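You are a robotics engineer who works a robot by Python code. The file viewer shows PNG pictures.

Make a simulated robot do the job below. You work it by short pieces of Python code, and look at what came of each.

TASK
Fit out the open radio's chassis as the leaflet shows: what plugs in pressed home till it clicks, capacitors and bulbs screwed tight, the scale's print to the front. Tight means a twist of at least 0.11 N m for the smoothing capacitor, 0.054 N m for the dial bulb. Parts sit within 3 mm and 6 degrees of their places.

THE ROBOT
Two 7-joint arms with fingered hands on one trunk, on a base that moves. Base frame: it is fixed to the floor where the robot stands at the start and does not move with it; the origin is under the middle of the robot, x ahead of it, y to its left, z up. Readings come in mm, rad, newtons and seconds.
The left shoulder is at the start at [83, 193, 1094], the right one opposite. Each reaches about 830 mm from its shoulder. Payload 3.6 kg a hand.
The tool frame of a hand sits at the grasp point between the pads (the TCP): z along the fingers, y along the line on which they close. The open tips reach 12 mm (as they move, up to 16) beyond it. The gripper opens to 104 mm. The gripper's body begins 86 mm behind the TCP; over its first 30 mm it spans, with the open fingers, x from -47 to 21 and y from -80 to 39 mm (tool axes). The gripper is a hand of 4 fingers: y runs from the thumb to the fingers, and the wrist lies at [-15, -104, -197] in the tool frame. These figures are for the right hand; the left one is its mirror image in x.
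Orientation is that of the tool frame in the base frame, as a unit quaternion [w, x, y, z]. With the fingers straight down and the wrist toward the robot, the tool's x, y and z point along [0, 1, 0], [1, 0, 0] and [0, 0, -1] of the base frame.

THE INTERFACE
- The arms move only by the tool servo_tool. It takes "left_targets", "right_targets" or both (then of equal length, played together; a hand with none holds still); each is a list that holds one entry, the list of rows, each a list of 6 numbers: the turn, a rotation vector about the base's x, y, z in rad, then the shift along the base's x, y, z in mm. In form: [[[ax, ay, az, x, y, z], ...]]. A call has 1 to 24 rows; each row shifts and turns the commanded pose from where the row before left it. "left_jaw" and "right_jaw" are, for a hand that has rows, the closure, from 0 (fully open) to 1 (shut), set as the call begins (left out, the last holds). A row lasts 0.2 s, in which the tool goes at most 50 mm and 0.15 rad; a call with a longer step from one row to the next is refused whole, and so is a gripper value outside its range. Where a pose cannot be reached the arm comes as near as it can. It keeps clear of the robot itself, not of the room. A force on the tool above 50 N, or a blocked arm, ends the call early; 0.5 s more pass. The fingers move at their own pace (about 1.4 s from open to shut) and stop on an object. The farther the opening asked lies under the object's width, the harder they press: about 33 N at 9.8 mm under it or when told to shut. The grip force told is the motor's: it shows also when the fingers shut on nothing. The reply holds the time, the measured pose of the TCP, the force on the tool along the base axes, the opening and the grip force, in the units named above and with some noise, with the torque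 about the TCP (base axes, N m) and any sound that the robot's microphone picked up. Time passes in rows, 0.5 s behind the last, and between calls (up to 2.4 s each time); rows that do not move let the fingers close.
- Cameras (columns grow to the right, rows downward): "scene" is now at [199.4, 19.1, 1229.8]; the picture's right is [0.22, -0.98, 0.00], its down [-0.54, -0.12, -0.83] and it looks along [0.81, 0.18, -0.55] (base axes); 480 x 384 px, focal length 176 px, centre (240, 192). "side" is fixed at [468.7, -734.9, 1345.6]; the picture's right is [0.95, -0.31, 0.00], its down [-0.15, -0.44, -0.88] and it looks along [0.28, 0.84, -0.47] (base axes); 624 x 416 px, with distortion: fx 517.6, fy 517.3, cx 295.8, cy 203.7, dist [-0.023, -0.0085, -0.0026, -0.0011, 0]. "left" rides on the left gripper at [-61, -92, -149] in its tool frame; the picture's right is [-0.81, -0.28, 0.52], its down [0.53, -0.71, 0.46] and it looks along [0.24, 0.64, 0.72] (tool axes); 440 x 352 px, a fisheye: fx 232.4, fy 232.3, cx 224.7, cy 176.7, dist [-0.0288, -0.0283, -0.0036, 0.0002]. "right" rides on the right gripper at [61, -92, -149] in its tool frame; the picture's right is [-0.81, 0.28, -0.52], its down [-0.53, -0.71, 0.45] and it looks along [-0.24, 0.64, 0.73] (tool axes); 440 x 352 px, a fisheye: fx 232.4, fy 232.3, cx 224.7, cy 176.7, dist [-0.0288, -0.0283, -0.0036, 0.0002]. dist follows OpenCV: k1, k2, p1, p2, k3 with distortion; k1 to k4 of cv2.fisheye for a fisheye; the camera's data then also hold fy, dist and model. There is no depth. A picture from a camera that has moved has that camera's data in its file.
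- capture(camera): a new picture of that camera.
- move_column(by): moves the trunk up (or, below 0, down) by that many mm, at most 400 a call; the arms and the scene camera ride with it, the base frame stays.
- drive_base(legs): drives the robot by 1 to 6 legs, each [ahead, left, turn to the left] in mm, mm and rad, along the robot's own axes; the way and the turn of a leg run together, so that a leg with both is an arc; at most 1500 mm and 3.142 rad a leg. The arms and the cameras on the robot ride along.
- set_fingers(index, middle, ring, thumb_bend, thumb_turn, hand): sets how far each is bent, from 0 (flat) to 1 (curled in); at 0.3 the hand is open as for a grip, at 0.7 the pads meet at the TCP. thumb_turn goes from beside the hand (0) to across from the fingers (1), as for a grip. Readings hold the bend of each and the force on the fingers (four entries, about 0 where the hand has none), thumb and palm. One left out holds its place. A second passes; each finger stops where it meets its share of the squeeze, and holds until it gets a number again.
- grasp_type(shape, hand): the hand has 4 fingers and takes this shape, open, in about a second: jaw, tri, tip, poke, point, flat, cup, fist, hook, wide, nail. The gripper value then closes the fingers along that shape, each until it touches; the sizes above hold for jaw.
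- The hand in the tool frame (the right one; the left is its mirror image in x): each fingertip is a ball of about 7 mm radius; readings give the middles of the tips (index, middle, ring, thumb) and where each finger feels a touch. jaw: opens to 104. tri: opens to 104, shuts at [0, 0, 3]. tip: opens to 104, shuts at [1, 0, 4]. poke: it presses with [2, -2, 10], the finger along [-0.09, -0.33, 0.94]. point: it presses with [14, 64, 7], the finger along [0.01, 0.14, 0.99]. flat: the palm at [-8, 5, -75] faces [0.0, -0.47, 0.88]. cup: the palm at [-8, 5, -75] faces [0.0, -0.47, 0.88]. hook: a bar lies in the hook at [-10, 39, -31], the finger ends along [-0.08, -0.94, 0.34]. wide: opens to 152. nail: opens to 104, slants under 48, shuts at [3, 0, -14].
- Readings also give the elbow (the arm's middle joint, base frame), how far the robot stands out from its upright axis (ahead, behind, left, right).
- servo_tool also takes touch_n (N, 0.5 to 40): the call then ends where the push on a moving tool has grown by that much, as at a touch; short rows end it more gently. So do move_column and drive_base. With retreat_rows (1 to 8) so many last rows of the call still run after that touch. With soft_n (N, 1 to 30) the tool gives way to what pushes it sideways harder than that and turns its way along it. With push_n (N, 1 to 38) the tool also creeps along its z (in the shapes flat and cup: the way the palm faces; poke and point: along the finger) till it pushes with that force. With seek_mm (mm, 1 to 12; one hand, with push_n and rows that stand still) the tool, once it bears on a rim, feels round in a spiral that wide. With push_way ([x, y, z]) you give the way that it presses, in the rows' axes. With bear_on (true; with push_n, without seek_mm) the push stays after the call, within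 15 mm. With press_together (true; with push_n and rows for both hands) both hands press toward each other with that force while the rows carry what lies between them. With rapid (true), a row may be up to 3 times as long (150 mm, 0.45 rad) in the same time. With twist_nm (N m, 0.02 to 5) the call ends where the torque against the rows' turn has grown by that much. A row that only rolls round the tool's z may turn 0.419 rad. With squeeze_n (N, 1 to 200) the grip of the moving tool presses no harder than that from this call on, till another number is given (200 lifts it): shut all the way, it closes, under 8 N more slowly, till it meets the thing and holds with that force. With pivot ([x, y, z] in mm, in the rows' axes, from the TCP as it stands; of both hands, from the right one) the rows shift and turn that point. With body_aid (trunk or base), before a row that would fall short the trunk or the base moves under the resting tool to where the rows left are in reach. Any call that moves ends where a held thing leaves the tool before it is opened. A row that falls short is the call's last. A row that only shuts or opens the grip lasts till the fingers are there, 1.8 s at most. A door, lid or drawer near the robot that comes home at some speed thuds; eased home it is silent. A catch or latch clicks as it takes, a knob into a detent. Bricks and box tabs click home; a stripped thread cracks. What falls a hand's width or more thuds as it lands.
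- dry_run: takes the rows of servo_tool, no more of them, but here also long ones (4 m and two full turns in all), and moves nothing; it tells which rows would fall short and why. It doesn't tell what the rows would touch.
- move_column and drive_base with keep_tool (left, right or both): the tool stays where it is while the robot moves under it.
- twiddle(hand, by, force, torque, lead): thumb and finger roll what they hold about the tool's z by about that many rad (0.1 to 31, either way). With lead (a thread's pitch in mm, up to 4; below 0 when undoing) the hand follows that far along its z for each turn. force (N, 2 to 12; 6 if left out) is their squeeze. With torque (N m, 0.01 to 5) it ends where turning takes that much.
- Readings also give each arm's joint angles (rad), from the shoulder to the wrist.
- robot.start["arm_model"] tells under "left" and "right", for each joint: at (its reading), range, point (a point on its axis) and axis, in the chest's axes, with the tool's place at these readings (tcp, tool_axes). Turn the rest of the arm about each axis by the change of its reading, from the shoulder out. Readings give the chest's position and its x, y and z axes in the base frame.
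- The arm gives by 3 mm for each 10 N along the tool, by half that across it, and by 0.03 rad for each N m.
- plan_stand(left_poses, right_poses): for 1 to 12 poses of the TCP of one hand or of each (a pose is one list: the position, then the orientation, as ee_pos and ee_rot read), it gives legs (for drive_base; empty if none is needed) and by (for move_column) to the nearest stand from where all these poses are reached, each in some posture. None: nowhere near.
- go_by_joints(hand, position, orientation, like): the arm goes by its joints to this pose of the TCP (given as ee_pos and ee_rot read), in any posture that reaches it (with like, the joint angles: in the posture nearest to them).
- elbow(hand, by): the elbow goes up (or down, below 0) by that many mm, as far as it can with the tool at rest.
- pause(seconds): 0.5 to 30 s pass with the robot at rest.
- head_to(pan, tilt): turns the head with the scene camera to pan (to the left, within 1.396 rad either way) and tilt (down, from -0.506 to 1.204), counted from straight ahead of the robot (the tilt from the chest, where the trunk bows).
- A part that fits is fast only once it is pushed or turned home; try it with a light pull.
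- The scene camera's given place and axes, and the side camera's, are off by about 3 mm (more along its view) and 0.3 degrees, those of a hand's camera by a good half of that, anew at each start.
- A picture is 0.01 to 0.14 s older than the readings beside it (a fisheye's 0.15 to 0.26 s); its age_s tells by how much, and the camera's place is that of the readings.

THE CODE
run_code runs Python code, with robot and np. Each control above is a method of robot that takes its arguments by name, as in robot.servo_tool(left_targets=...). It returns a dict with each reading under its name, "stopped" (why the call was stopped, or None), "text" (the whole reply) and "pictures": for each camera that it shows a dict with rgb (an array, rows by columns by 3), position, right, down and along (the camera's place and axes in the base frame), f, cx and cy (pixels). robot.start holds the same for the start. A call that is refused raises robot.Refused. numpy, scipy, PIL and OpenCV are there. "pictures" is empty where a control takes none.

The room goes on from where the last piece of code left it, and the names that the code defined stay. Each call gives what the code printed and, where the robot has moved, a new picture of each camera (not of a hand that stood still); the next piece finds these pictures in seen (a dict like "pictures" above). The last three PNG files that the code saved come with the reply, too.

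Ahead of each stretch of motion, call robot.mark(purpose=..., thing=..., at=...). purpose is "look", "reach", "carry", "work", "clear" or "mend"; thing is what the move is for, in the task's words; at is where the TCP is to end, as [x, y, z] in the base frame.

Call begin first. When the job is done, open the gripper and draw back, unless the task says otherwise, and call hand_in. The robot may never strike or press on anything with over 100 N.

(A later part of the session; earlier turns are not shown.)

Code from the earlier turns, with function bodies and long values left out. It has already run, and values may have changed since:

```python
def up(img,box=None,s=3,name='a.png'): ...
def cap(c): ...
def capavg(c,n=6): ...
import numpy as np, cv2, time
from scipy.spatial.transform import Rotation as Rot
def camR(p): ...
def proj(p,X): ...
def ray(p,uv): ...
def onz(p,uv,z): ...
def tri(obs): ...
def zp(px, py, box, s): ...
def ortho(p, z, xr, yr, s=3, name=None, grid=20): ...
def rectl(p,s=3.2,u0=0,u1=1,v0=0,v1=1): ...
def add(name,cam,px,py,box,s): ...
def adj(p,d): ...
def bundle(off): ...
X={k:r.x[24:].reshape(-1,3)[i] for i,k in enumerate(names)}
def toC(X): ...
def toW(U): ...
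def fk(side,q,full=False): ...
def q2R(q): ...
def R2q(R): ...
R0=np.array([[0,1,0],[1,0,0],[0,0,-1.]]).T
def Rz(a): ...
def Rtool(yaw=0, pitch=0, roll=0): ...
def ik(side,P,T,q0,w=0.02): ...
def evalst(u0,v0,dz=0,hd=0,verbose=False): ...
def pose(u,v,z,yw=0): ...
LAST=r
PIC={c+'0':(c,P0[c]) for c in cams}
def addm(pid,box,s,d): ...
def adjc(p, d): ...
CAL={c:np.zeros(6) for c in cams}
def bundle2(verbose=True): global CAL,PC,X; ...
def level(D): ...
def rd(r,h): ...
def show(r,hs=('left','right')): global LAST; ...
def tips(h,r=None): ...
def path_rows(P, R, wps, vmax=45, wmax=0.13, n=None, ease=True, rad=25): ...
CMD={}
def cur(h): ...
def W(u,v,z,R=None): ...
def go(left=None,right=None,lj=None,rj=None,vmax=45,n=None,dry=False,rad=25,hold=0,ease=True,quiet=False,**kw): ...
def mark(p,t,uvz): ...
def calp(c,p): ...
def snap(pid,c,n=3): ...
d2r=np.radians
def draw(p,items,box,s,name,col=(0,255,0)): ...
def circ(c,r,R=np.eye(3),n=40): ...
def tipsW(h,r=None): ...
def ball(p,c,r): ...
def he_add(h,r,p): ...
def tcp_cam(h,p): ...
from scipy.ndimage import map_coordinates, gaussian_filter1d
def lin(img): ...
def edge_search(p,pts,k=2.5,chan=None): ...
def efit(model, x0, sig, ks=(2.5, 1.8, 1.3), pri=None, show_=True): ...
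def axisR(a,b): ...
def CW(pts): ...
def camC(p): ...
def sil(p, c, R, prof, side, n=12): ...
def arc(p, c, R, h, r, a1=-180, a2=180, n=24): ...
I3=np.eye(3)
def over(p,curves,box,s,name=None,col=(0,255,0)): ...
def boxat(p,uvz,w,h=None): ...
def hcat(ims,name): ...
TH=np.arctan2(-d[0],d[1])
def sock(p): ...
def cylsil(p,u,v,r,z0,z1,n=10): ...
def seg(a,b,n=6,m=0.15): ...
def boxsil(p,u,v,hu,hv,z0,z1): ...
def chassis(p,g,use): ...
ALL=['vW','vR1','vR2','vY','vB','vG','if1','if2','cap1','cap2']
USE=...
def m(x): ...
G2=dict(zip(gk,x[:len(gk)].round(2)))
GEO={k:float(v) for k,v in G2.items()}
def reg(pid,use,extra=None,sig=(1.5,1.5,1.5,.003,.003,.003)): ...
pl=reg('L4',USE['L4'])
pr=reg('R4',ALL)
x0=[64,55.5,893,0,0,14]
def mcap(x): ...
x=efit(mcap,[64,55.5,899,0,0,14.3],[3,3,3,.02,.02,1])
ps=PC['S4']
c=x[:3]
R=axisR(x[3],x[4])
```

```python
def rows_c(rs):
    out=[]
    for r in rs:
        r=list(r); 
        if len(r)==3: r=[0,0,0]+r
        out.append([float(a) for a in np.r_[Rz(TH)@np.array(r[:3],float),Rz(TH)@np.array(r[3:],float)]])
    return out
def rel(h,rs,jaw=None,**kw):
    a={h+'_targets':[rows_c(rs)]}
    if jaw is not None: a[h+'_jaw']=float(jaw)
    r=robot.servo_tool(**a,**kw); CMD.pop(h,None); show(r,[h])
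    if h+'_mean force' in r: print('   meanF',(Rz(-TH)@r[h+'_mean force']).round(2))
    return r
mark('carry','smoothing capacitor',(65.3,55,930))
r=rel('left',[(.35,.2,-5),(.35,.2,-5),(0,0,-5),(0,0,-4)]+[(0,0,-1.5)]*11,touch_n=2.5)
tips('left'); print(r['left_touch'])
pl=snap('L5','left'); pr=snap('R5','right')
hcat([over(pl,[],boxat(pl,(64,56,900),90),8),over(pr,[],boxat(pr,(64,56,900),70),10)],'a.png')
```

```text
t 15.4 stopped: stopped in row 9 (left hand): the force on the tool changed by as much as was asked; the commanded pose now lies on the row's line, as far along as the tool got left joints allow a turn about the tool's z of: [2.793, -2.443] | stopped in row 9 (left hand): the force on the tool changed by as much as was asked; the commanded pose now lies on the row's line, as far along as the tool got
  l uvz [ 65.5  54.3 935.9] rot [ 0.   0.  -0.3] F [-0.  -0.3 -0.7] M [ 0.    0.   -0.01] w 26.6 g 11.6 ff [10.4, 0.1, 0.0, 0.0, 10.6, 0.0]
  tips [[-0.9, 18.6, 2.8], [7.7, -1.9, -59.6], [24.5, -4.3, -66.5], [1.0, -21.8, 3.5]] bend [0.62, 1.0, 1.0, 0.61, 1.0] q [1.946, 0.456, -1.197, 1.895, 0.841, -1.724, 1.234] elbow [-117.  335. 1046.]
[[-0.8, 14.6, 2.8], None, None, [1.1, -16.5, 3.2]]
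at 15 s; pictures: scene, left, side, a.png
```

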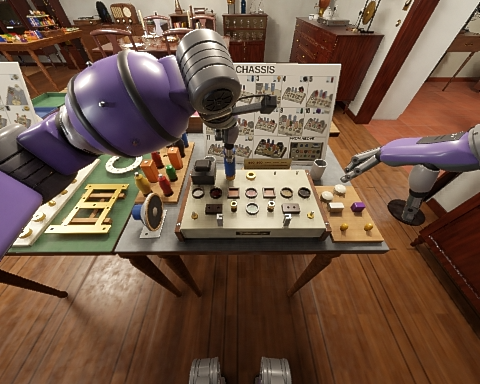

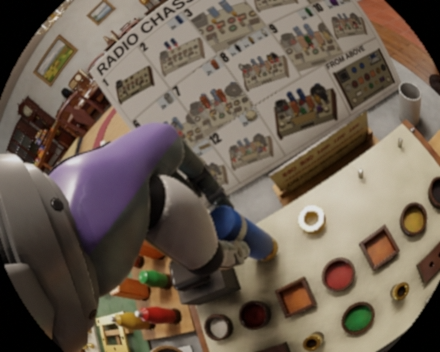

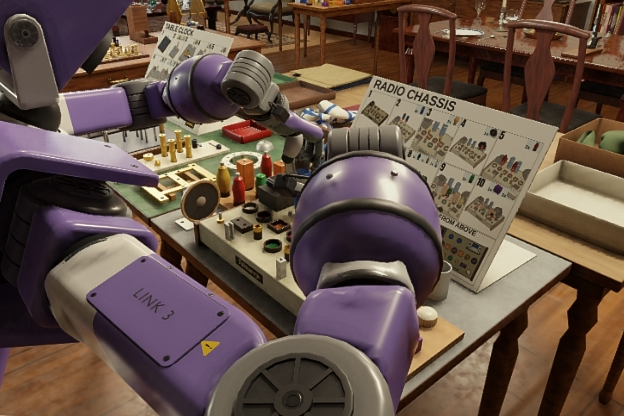

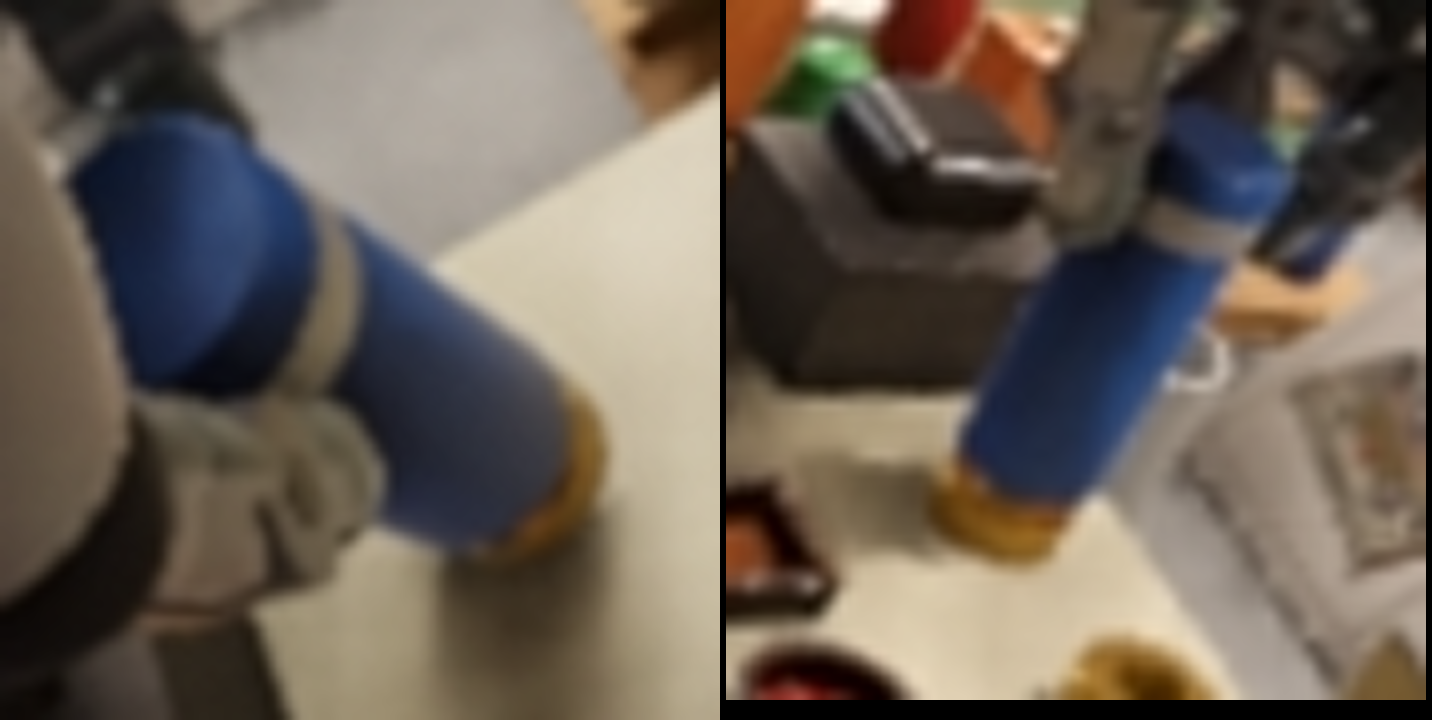

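```python
NOC1=[k for k in ALL if k!='cap1']
pl=reg('L5',[k for k in NOC1 if k!='vB']); pr=reg('R5',NOC1)
x=efit(mcap,[64,56,875,0,0,14.4],[3,3,3,.03,.03,.2]); print('lean deg',np.degrees(x[3:5]))
hcat([over(pl,mcap(x),boxat(pl,(64,56,900),90),8),over(pr,mcap(x),boxat(pr,(64,56,900),70),10)],'a.png')
print(toC(tcp_cam('left',PIC['L5'][1])[0]))
```

```text
reg L5 [ 0.39 -1.14  2.32 -0.06 -0.02  0.03]
reg R5 [-1.66  1.98  0.24 -0.01  0.07 -0.31]
fit [ 63.29  55.5  872.11  -0.    -0.    14.42] sd [0.54 0.43 0.82 0.02 0.02 0.14] medres 0.156289372357432
lean deg [-0.243 -0.248]
[ 63.726  55.205 936.863]
at 15 s; pictures: a.png
```

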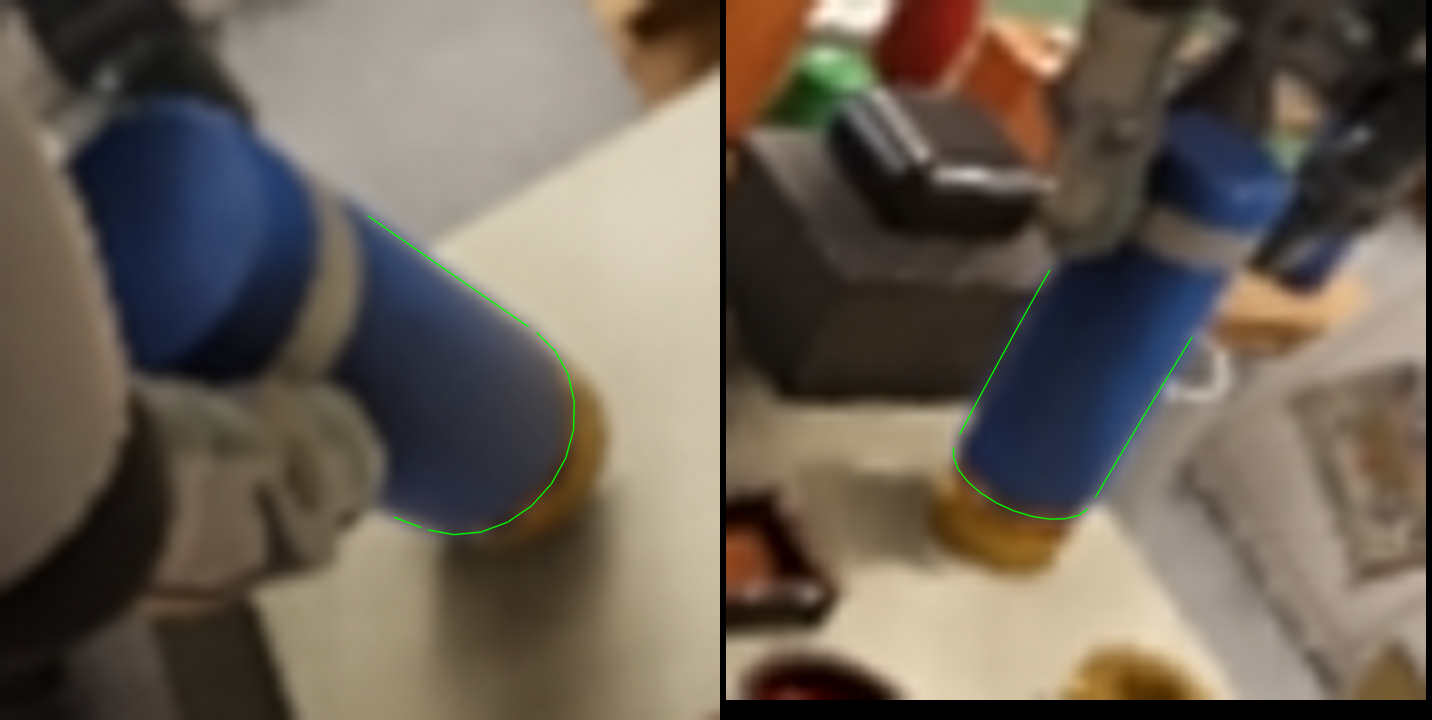

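```python
mark('work','smoothing capacitor',(64.5,55.5,935))
P,R=rd(LAST,'left'); pv=R@np.array([0.8,-1.0,0])
r=rel('left',[(0,0,-0.1,0,0,0)]+[(0,0,-0.2,0,0,0)]*4+[(0,0,-0.1,0,0,0)]+[(0,0,0)]*2,push_n=3,pivot=[float(a) for a in pv])
tips('left'); print(r['left_touch'])
pr=snap('R6','right'); pl=snap('L6','left')
hcat([over(pl,[],boxat(pl,(64,56,900),90),8),over(pr,[],boxat(pr,(64,56,900),70),10)],'a.png')
```

```text
t 17.1 stopped: None left joints allow a turn about the tool's z of: [1.745, -3.316]
  l uvz [ 62.9  55.4 936. ] rot [ -0.   -0.2 -57.7] F [-3.8  1.   1.7] M [0.033 0.03  0.04 ] w 24.4 g 11.8 ff [9.7, 0.1, 0.0, 0.0, 12.3, 0.1]
   meanF [-2.56  0.57  2.6 ]
  tips [[-0.5, 17.6, 4.4], [8.3, -2.2, -58.8], [24.5, -4.3, -66.5], [-2.4, -21.0, 3.3]] bend [0.61, 1.0, 1.0, 0.6, 1.0] q [1.878, 0.588, -1.073, 1.738, 1.356, -1.293, 0.058] elbow [-137.  372. 1034.]
[[1.3, 13.4, 4.1], None, None, [-0.1, -16.6, 3.5]]
at 17 s; pictures: scene, left, side, a.png
```

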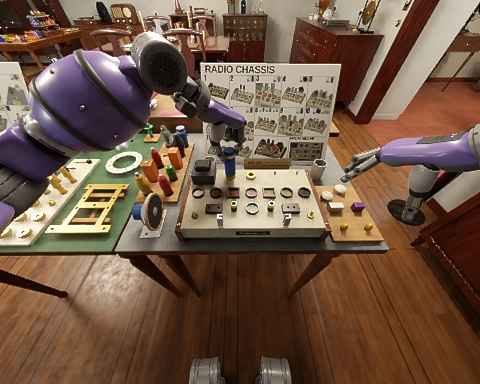

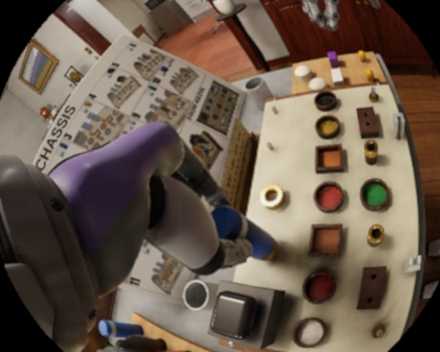

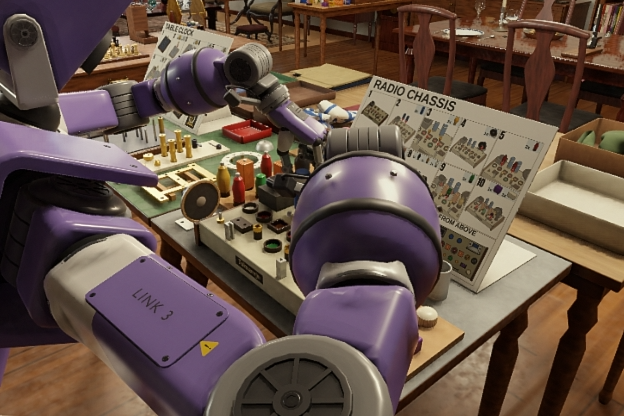

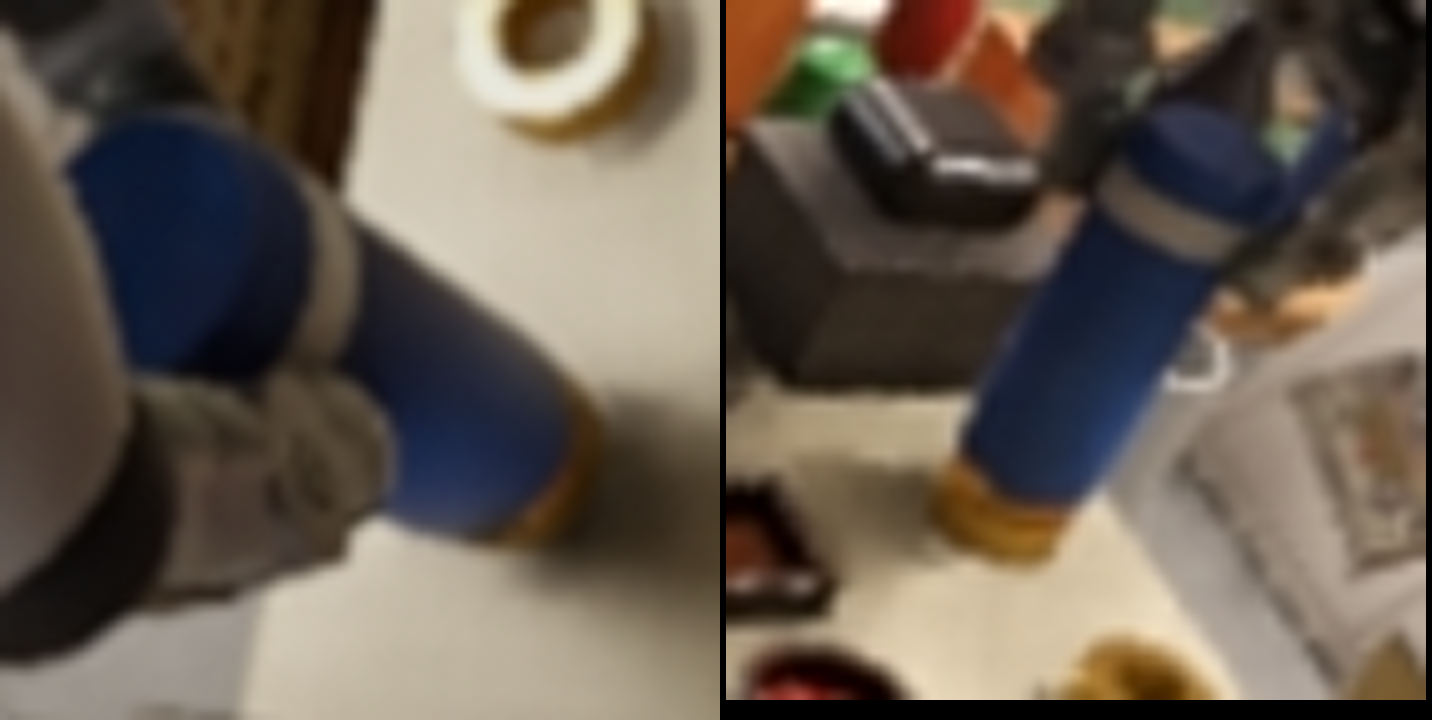

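```python
r=robot.twiddle(hand='left',by=20,force=8,torque=0.16,lead=2.5); CMD.pop('left',None); show(r,['left']); tips('left')
pr=snap('R7','right'); pl=snap('L7','left')
hcat([over(pl,[],boxat(pl,(64,56,900),90),8),over(pr,[],boxat(pr,(64,56,900),70),10)],'a.png')
```

```text
t 76.4 stopped: None fingers rolled: 17.593 | strokes: 30
  l uvz [ 65.   55.5 928.2] rot [ -0.2  -0.1 -57.4] F [0.3 0.4 0. ] M [ 0.037 -0.015 -0.02 ] w 26.9 g 0.1 ff [0.0, 0.0, 0.0, 0.0, 0.2, 0.0]
  tips [[-9.9, 20.9, 5.1], [8.2, -3.0, -51.5], [25.1, -4.6, -58.8], [7.7, -22.8, 3.8]] bend [0.58, 0.95, 0.97, 0.63, 1.0] q [1.862, 0.59, -1.079, 1.742, 1.342, -1.283, 0.061] elbow [-135.  372. 1030.]
at 77 s; pictures: scene, left, side, a.png
```

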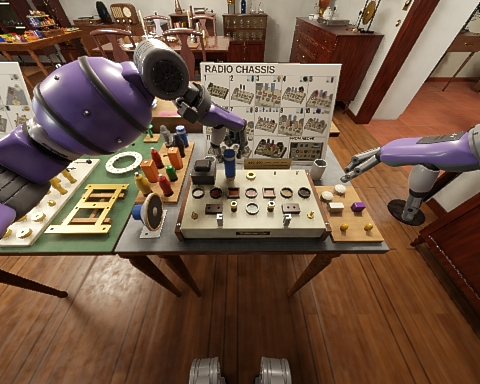

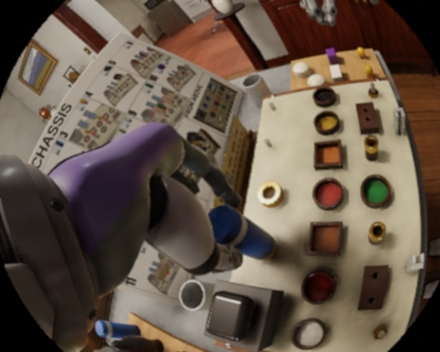

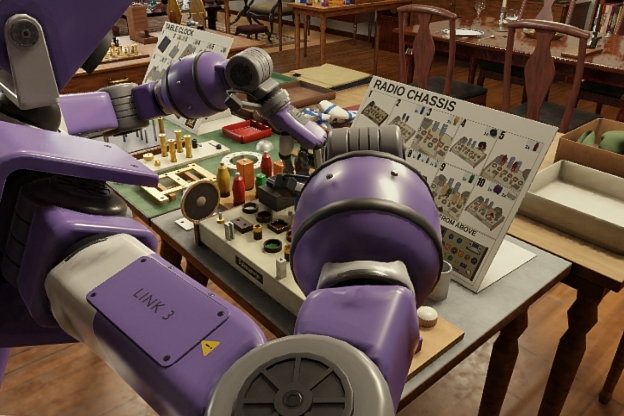

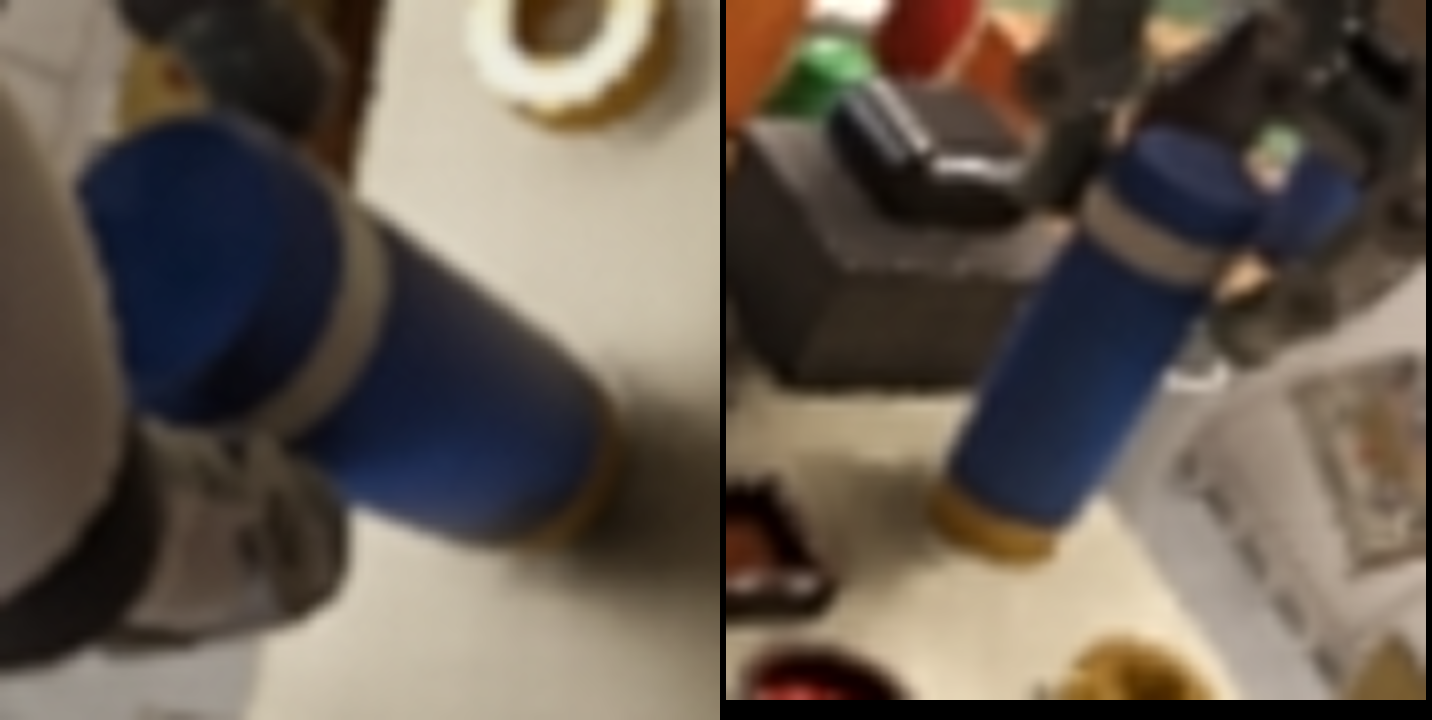

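```python
r=robot.twiddle(hand='left',by=17,force=8,torque=0.16,lead=2.0); CMD.pop('left',None); show(r,['left']); tips('left')
pr=snap('R8','right'); pl=snap('L8','left')
b=boxat(PC['R7'],(64,56,900),70)
hcat([over(PC[k],[],b,7) for k in ('R6','R7','R8')],'a.png')
```

```text
t 129.2 stopped: the grip shut on nothing fingers rolled: 6.685 | strokes: 9 | stopped: the grip shut on nothing
  l uvz [ 46.3  62.6 930.4] rot [   0.9   -0.3 -140.5] F [-0.8  2.   0.1] M [ 0.006 -0.013  0.01 ] w 0.0 g 9.2 ff [0.0, 0.1, 0.0, 0.0, 0.1, 0.0]
  tips [[-2.1, 2.1, 4.4], [8.0, -2.1, -58.0], [25.0, -3.6, -65.2], [-3.8, -7.3, 2.7]] bend [0.7, 1.0, 1.0, 0.7, 1.0] q [2.012, 0.269, -1.152, 1.038, 1.918, -1.874, -1.559] elbow [ -96.  280. 1064.]
at 129 s; pictures: scene, left, side, a.png
```

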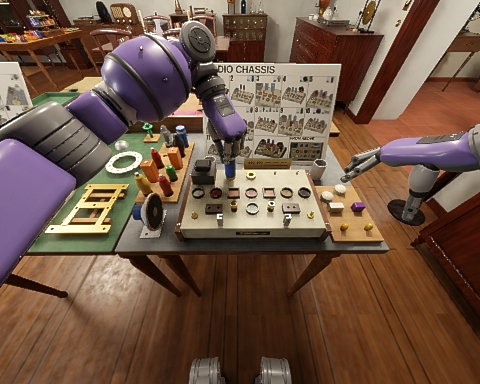

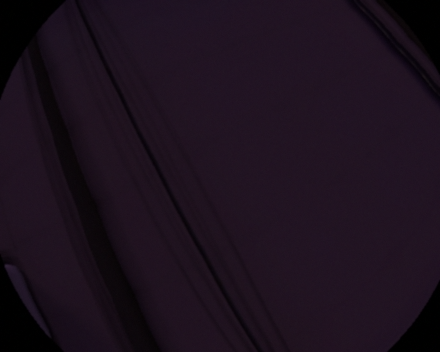

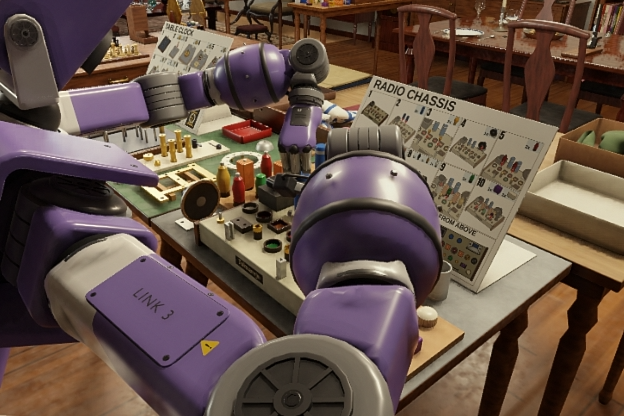

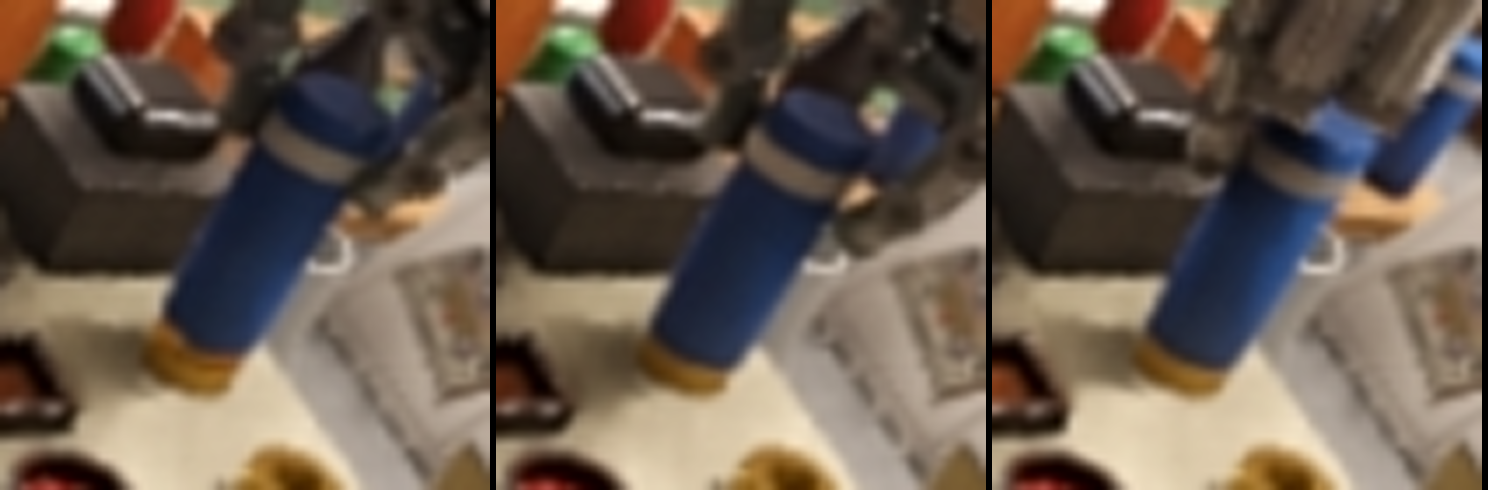

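```python
mark('mend','smoothing capacitor',(64.5,56,922))
P,R=rd(LAST,'left'); c=toC(P)
r=go(left=[W(c[0]-3,c[1]+1,c[2]+28,R),W(55,60,965,Rtool(d2r(-70))),W(64.5,56,960,Rtool(d2r(15)))],dry=True)
r=go(left=[W(c[0]-3,c[1]+1,c[2]+28,R)],vmax=20)
r=go(left=[W(55,60,965,Rtool(d2r(-65))),W(64.5,56,958,Rtool(d2r(15)))],lj=0.58,vmax=45)
tips('left')
pr=snap('R9','right'); pl=snap('L9','left')
hcat([over(pl,[],boxat(pl,(64,56,900),90),8),over(pr,[],boxat(pr,(64,56,900),70),10)],'a.png')
```

```text
23 rows; every row is in reach
left fingertips at the last pose, as now bent (base frame): [[757.0, 93.0, 956.0], [748.0, 99.0, 1018.0], [737.0, 112.0, 1025.0], [751.0, 86.0, 957.0]]
t 130.2 stopped: None left joints allow a turn about the tool's z of: [1.222, -4.712]
  l uvz [ 42.8  64.4 957.7] rot [   0.9   -0.3 -140.5] F [-0.5  0.9  0. ] M [ 0.033 -0.024  0.01 ] w 0.0 g 12.2 ff [0.1, 0.0, 0.0, 0.0, 0.0, 0.1]
t 135.2 stopped: None left joints allow a turn about the tool's z of: [2.967, -1.92]
  l uvz [ 65.2  56.7 958.2] rot [ 0.  0. 15.] F [-0.2 -0.6  0.6] M [0.004 0.009 0.   ] w 42.0 g 0.1 ff [0.0, 0.0, 0.0, 0.0, 0.0, 0.0]
  tips [[-0.2, 29.1, 4.6], [9.5, -4.2, -46.5], [24.7, -7.5, -55.9], [-0.3, -29.2, 2.8]] bend [0.53, 0.93, 0.95, 0.54, 1.0] q [2.208, 0.421, -1.438, 1.836, 1.012, -1.756, 1.587] elbow [-106.  320. 1112.]
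at 135 s; pictures: scene, left, side, a.png
```

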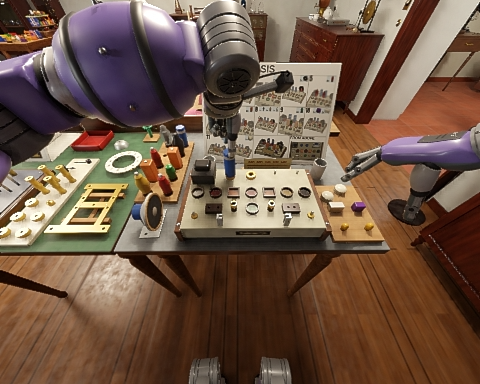

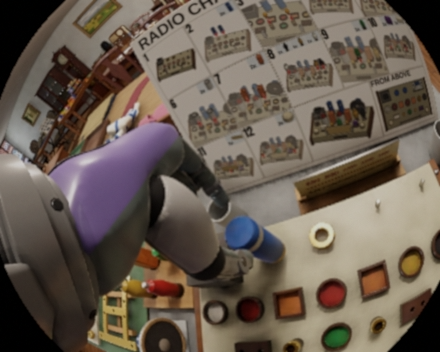

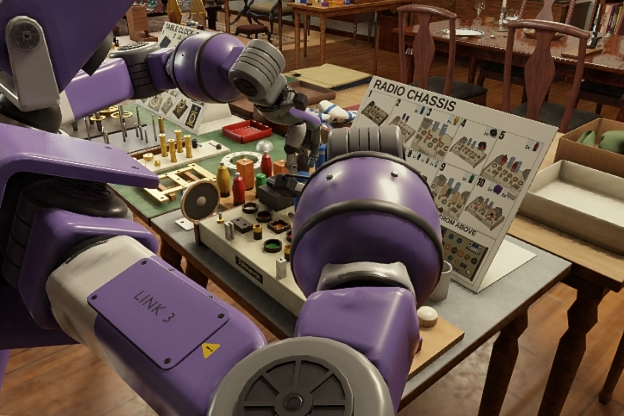

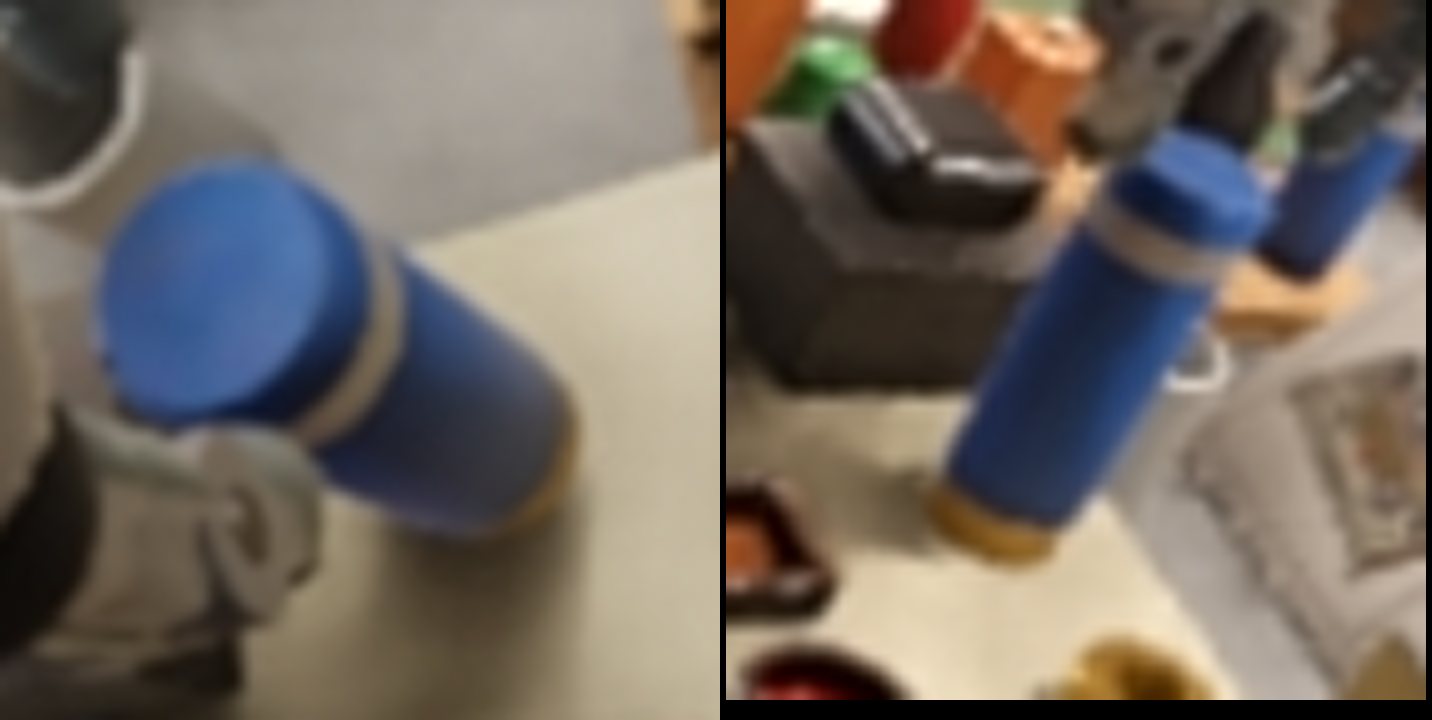

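```python
pr=PC['R5']
def axprof(pid,u,v,z0,z1,r=14,ang=0,base='R5'):
    p=dict(PC[base]); zs=np.arange(z0,z1,.25); e=camC(p)-[u,v,0]; a0=np.arctan2(e[1],e[0]); out=0
    for da in (-.4,-.2,0,.2,.4):
        a=a0+da+ang; uv=proj(p,CW([[u+r*np.cos(a),v+r*np.sin(a),z] for z in zs]))
        im=PIC[pid][1]['rgb'].astype(float)
        out=out+np.stack([map_coordinates(im[...,c],[uv[:,1],uv[:,0]],order=3) for c in range(3)],1)/5
    return zs,out
for pid in ['R5','R6','R7','R8','R9']:
    zs,o=axprof(pid,64,56,850,950); s=(o[:,0]-o[:,2])/(o.sum(1)+20); g=np.gradient(gaussian_filter1d(s,3))
    lo=(zs>858)&(zs<885); hi=(zs>905)&(zs<945)
    print(pid,'bottom',zs[lo][g[lo].argmin()],'band',zs[hi][g[hi].argmax()],zs[hi][g[hi].argmin()])
pl=reg('L9',[k for k in NOC1 if k not in('vB','vY')])
def mtop(x):
    c=np.array([x[0],x[1],x[2]]); r=14.3
    return [(pl,sil(pl,c,I3,[(2,r),(50,r)],1)),(pl,sil(pl,c,I3,[(1,r),(25,r)],-1,8)),(pr2,sil(pr2,c,I3,[(2,r),(60,r)],1)),(pr2,sil(pr2,c,I3,[(2,r),(45,r)],-1))]
pr2=reg('R9',NOC1)
x=efit(mtop,[64,56,866],[2,2,.01])
print('tcp in map',toC(tcp_cam('left',adjc(pl,-CAL['left']))[0]))
```

```text
R5 bottom 872.75 band 930.5 942.0
R6 bottom 873.25 band 930.25 941.75
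R7 bottom 868.5 band 924.25 936.0
R8 bottom 868.5 band 924.75 936.0
R9 bottom 868.5 band 924.5 935.75
reg L9 [-0.57  0.85  1.71 -0.49 -0.38 -0.64]
reg R9 [-1.92  1.97 -0.   -0.05  0.02 -0.28]
fit [ 63.05  54.89 866.  ] sd [1.02 1.04 0.01] medres 0.20824465446334828
tcp in map [ 66.166  57.776 955.654]
at 135 s; pictures: none, as the robot has not moved
```

```python
use=[k for k in NOC1 if k not in('vB','vY')]
p0=adjc(PIC['L9'][1],CAL['left'])
hcat([over(pl,chassis(pl,GEO,use),(190,200,440,352),5)],'a.png')
hcat([over(p0,chassis(p0,GEO,use),(190,200,440,352),5)],'b.png')
```

```text
at 135 s; pictures: a.png, b.png
```

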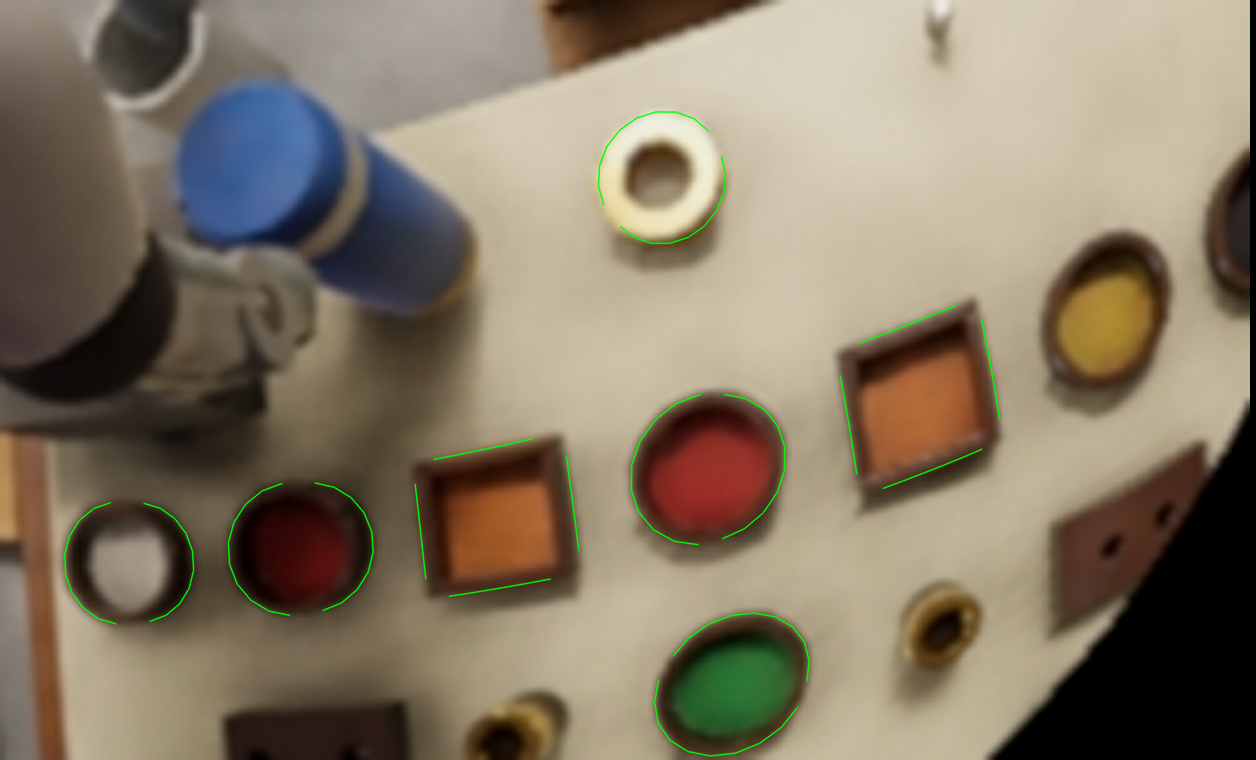

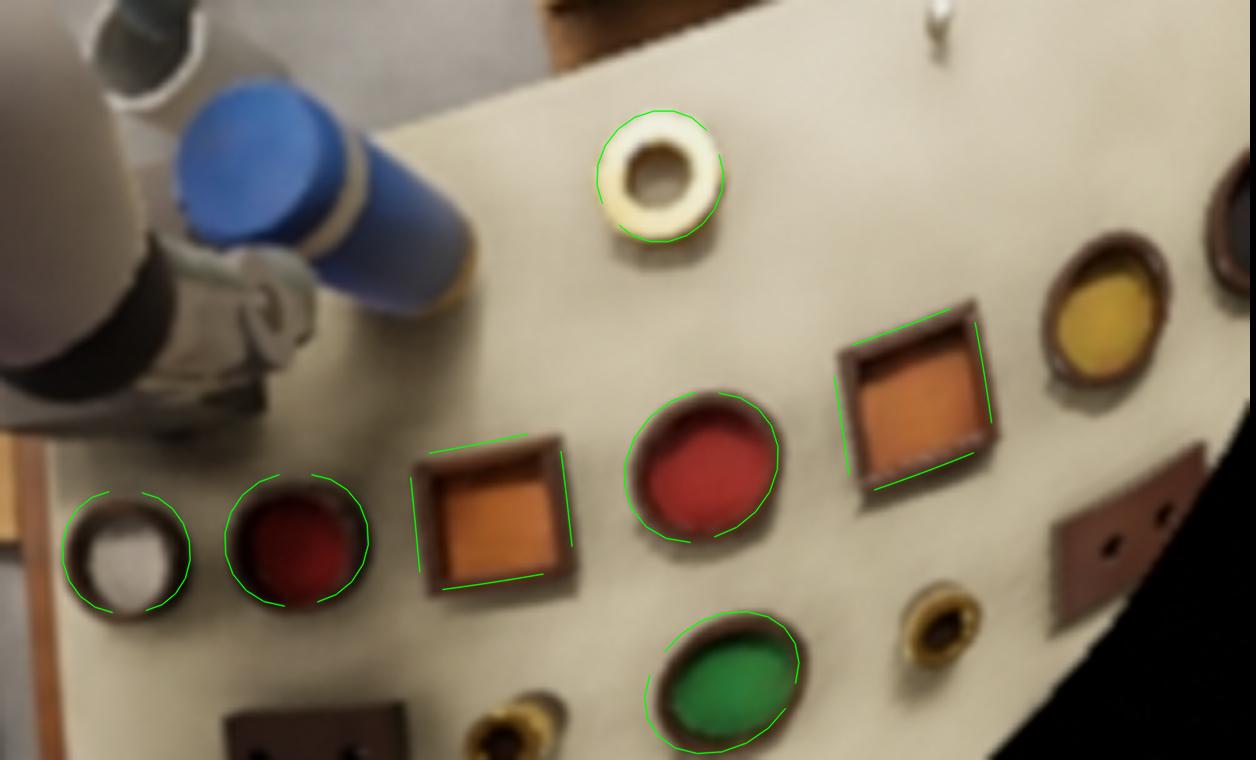

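```python
ps=snap('S9','scene'); pd=snap('D9','side')
def shift(a,b,uv,w=7):
    x,y=int(uv[0]),int(uv[1]); A=cv2.cvtColor(a,cv2.COLOR_RGB2GRAY); Bb=cv2.cvtColor(b,cv2.COLOR_RGB2GRAY)
    p,st,e=cv2.calcOpticalFlowPyrLK(A,Bb,np.array([[uv]],np.float32),None,winSize=(2*w+1,2*w+1),maxLevel=1); return (p[0,0]-uv).round(2)
for a,b in (('R4','R9'),('S4','S9'),('D4','D9')):
    print(a,b,[(k,shift(PIC[a][1]['rgb'],PIC[b][1]['rgb'],proj(PC[a],X[k])[0])) for k in ['vW','vG','vB','shR','sFR','h1','pWh','bA']])
for k in ['L4','L5','L9']: 
    P,R=tcp_cam('left',PIC[k][1]); print(k,toC(P),np.degrees(Rot.from_matrix(Rz(-TH)@R@R0.T).as_rotvec()))
    P,R=tcp_cam('left',PC[k]); print('   reg',toC(P),np.degrees(Rot.from_matrix(Rz(-TH)@R@R0.T).as_rotvec()))
```

```text
R4 R9 [('vW', array([-0.02, -0.01])), ('vG', array([ 0.04, -0.05])), ('vB', array([-0.  , -0.07])), ('shR', array([-0.08, -0.02])), ('sFR', array([-0.12, -0.04])), ('h1', array([0.02, 0.06])), ('pWh', array([-0.18, -0.3 ])), ('bA', array([-0.29,  0.07]))]
S4 S9 [('vW', array([-0.14, -0.05])), ('vG', array([-0.08, -0.05])), ('vB', array([-0.03, -0.04])), ('shR', array([ 0.01, -0.  ])), ('sFR', array([ 0.01, -0.03])), ('h1', array([-0.22, -0.33])), ('pWh', array([-0.03, -0.11])), ('bA', array([0.04, 0.01]))]
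D4 D9 [('vW', array([0.01, 0.01])), ('vG', array([ 0.  , -0.01])), ('vB', array([0.07, 0.67])), ('shR', array([0.34, 0.88])), ('sFR', array([1.13, 0.55])), ('h1', array([-0.04, -0.03])), ('pWh', array([0.61, 0.19])), ('bA', array([0.62, 0.82]))]
L4 [ 65.468  53.575 961.393] [-0.03  -0.052 -0.202]
   reg [ 69.523  54.672 960.617] [ 0.195 -0.069 -0.223]
L5 [ 63.726  55.205 936.863] [ 0.102  0.054 -0.244]
   reg [ 69.932  54.075 933.227] [ 0.22  -0.014 -0.254]
L9 [ 64.507  57.367 956.92 ] [ 0.109  0.04  15.084]
   reg [ 70.072  58.151 953.365] [ 0.287  0.004 14.193]
at 135 s; pictures: none, as the robot has not moved
```

```python
def tcp_true(h,pid): 
    P,R=tcp_cam(h,adjc(PC[pid],-CAL[h])); return toC(P),np.degrees(Rot.from_matrix(Rz(-TH)@R@R0.T).as_rotvec())
for k in ['L4','L5','L9']: print(k,tcp_true('left',k))
def grip(h,sq,jaw=1.0):
    r=robot.servo_tool(**{h+'_targets':[[[0]*6]],h+'_jaw':jaw},squeeze_n=sq); show(r,[h]); tips(h); print('  touch',r.get(h+'_touch'),'meanF',(Rz(-TH)@r[h+'_mean force']).round(2)); return r
mark('work','smoothing capacitor',(64,55.5,924))
r=rel('left',[(-.5,-.5,-8),(-.6,-.6,-14),(-.2,-.2,-9),(0,0,-3)])
r=grip('left',14)
```

```text
L4 (array([ 65.645,  55.285, 962.902]), array([ 0.032, -0.045, -0.231]))
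L5 (array([ 66.057,  54.689, 935.515]), array([ 0.057,  0.01 , -0.262]))
L9 (array([ 66.166,  57.776, 955.654]), array([ 0.121,  0.008, 14.184]))
t 136.3 stopped: None left joints allow a turn about the tool's z of: [3.142, -2.094]
  l uvz [ 64.   57.1 924.5] rot [ 0.1  0.1 15. ] F [-0.4  0.9  0.5] M [ 0.006 -0.013 -0.03 ] w 42.0 g 0.0 ff [0.0, 0.0, 0.1, 0.1, 0.0, 0.0]
t 138.0 stopped: None left joints allow a turn about the tool's z of: [3.142, -2.094]
  l uvz [ 63.9  56.8 924.2] rot [ 0.1  0.2 14.9] F [0.1 0.7 0.1] M [0.013 0.006 0.   ] w 24.6 g 13.6 ff [12.1, 0.0, 0.1, 0.1, 12.5, 0.1]
  tips [[0.0, 18.3, 3.9], [7.7, -4.3, -53.4], [25.1, -7.1, -61.3], [0.3, -20.5, 3.0]] bend [0.61, 0.97, 0.99, 0.61, 1.0] q [2.145, 0.422, -1.473, 1.855, 0.948, -1.724, 1.616] elbow [-109.  322. 1091.]
  touch [[0.2, 14.3, 3.5], None, None, [-0.2, -15.0, 2.5]] meanF [-0.03 -0.04 -0.24]
at 138 s; pictures: scene, left, side
```

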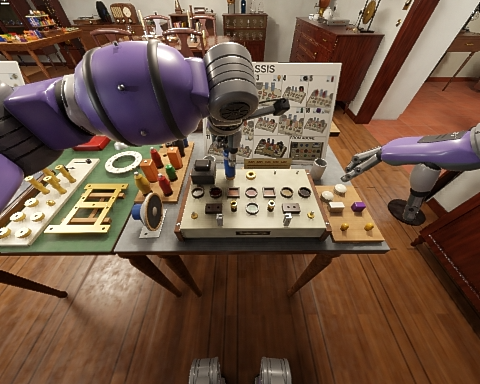

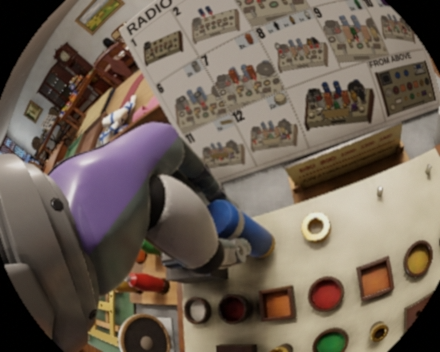

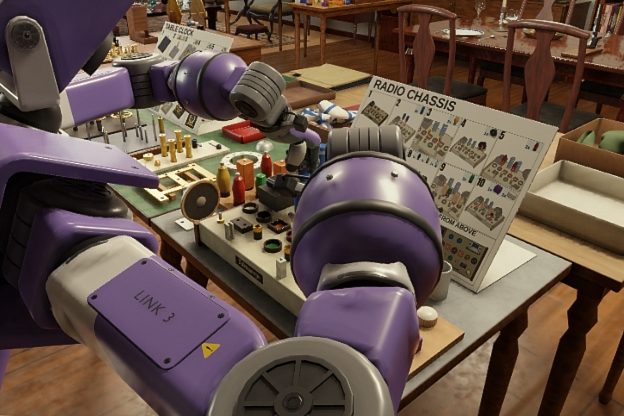

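```python
def twist(h,ang,nm,step=0.04,**kw):
    n=max(1,int(round(abs(ang)/step)))
    r=rel(h,[(0,0,-ang/n,0,0,0)]*n,twist_nm=nm,**kw); tips(h); print('  touch',r.get(h+'_touch')); return r
r=twist('left',0.25,0.15)
```

```text
t 139.8 stopped: stopped in row 5 (left hand): the torque grew by the amount asked; the commanded pose is now the measured one left joints allow a turn about the tool's z of: [2.967, -2.269] | stopped in row 5 (left hand): the torque grew by the amount asked; the commanded pose is now the measured one
  l uvz [ 63.8  55.7 923.2] rot [0.3 0.  6.6] F [ 0.1  2.7 -0.3] M [ 0.026 -0.043  0.13 ] w 24.6 g 14.6 ff [13.4, 0.0, 0.1, 0.0, 13.0, 0.0]
  tips [[0.0, 18.3, 3.9], [8.1, -1.7, -57.5], [24.8, -3.8, -66.3], [-0.8, -20.0, 3.7]] bend [0.6, 1.0, 1.0, 0.61, 1.0] q [2.147, 0.471, -1.477, 1.888, 0.951, -1.627, 1.491] elbow [-115.  336. 1094.]
  touch [[-1.8, 14.8, 4.2], None, None, [-0.9, -15.9, 2.4]]
at 140 s; pictures: scene, left, side
```

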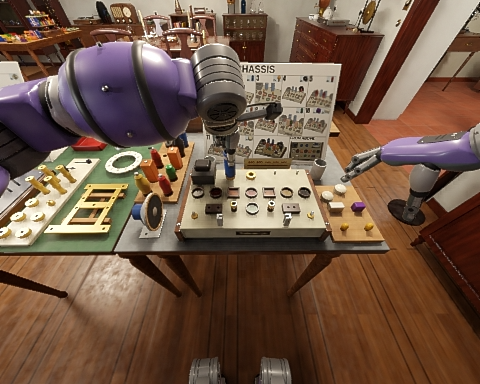

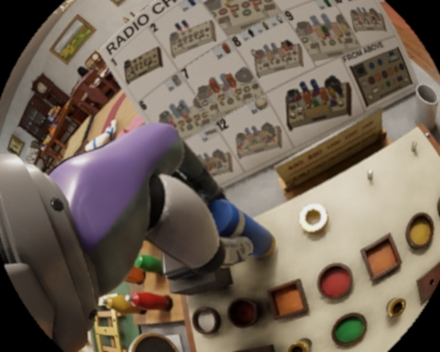

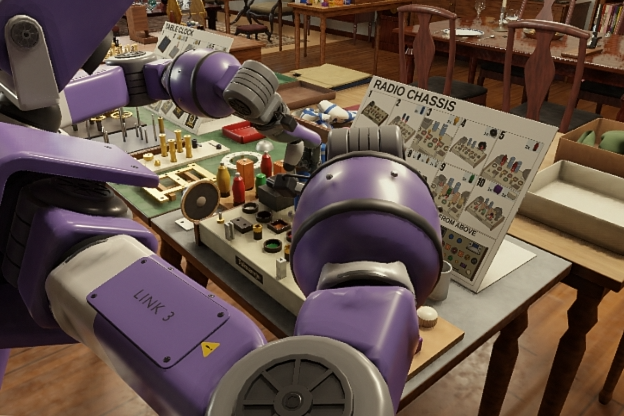

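```python
def meanM(h,n=6):
    M=[];Fs=[];Ps=[]
    for i in range(n):
        r=robot.pause(seconds=0.5); M.append(Rz(-TH)@r[h+'_moment']); Fs.append(Rz(-TH)@r[h+'_mean force']); Ps.append(toC(r[h+'_ee_pos']))
    global LAST; LAST=r
    M=np.array(M); print('Mz',M[:,2].round(3),'mean',M.mean(0).round(3),'F',np.mean(Fs,0).round(2),'P',np.mean(Ps,0).round(2),np.std(Ps,0).round(2)); return M.mean(0)
meanM('left',4); print(robot.pause(seconds=0.5)['text'][:420])
```

```text
Mz [0.16 0.21 0.21 0.16] mean [0.005 0.006 0.185] F [-0.11  1.24 -0.09] P [ 63.83  55.95 923.2 ] [0.03 0.15 0.  ]
clock: 142.4
left_ee_pos: [753.9, 92.1, 923.2]
left_ee_rot: [-0.002, 0.511, 0.859, 0.001]
left_ft_force: [-0.1, 0.1, 0.8]
left_mean force: [0.26, 0.12, 0.0]
left_moment: [-0.02, 0.04, 0.2]
left_width: 24.4
left_grasp_force: 13.9
left_shape: tip
left_bend: [0.61, 1.0, 1.0, 0.61, 1.0]
left_finger forces: [14.3, 0.0, 0.0, 0.0, 14.3, 0.1]
left_fingertips: [[-0.5, 19.3, 3.4], [8.1, -1.7, -57.5], [24.8, -3.8, -66.3], [-0.7
at 142 s; pictures: scene, side
```

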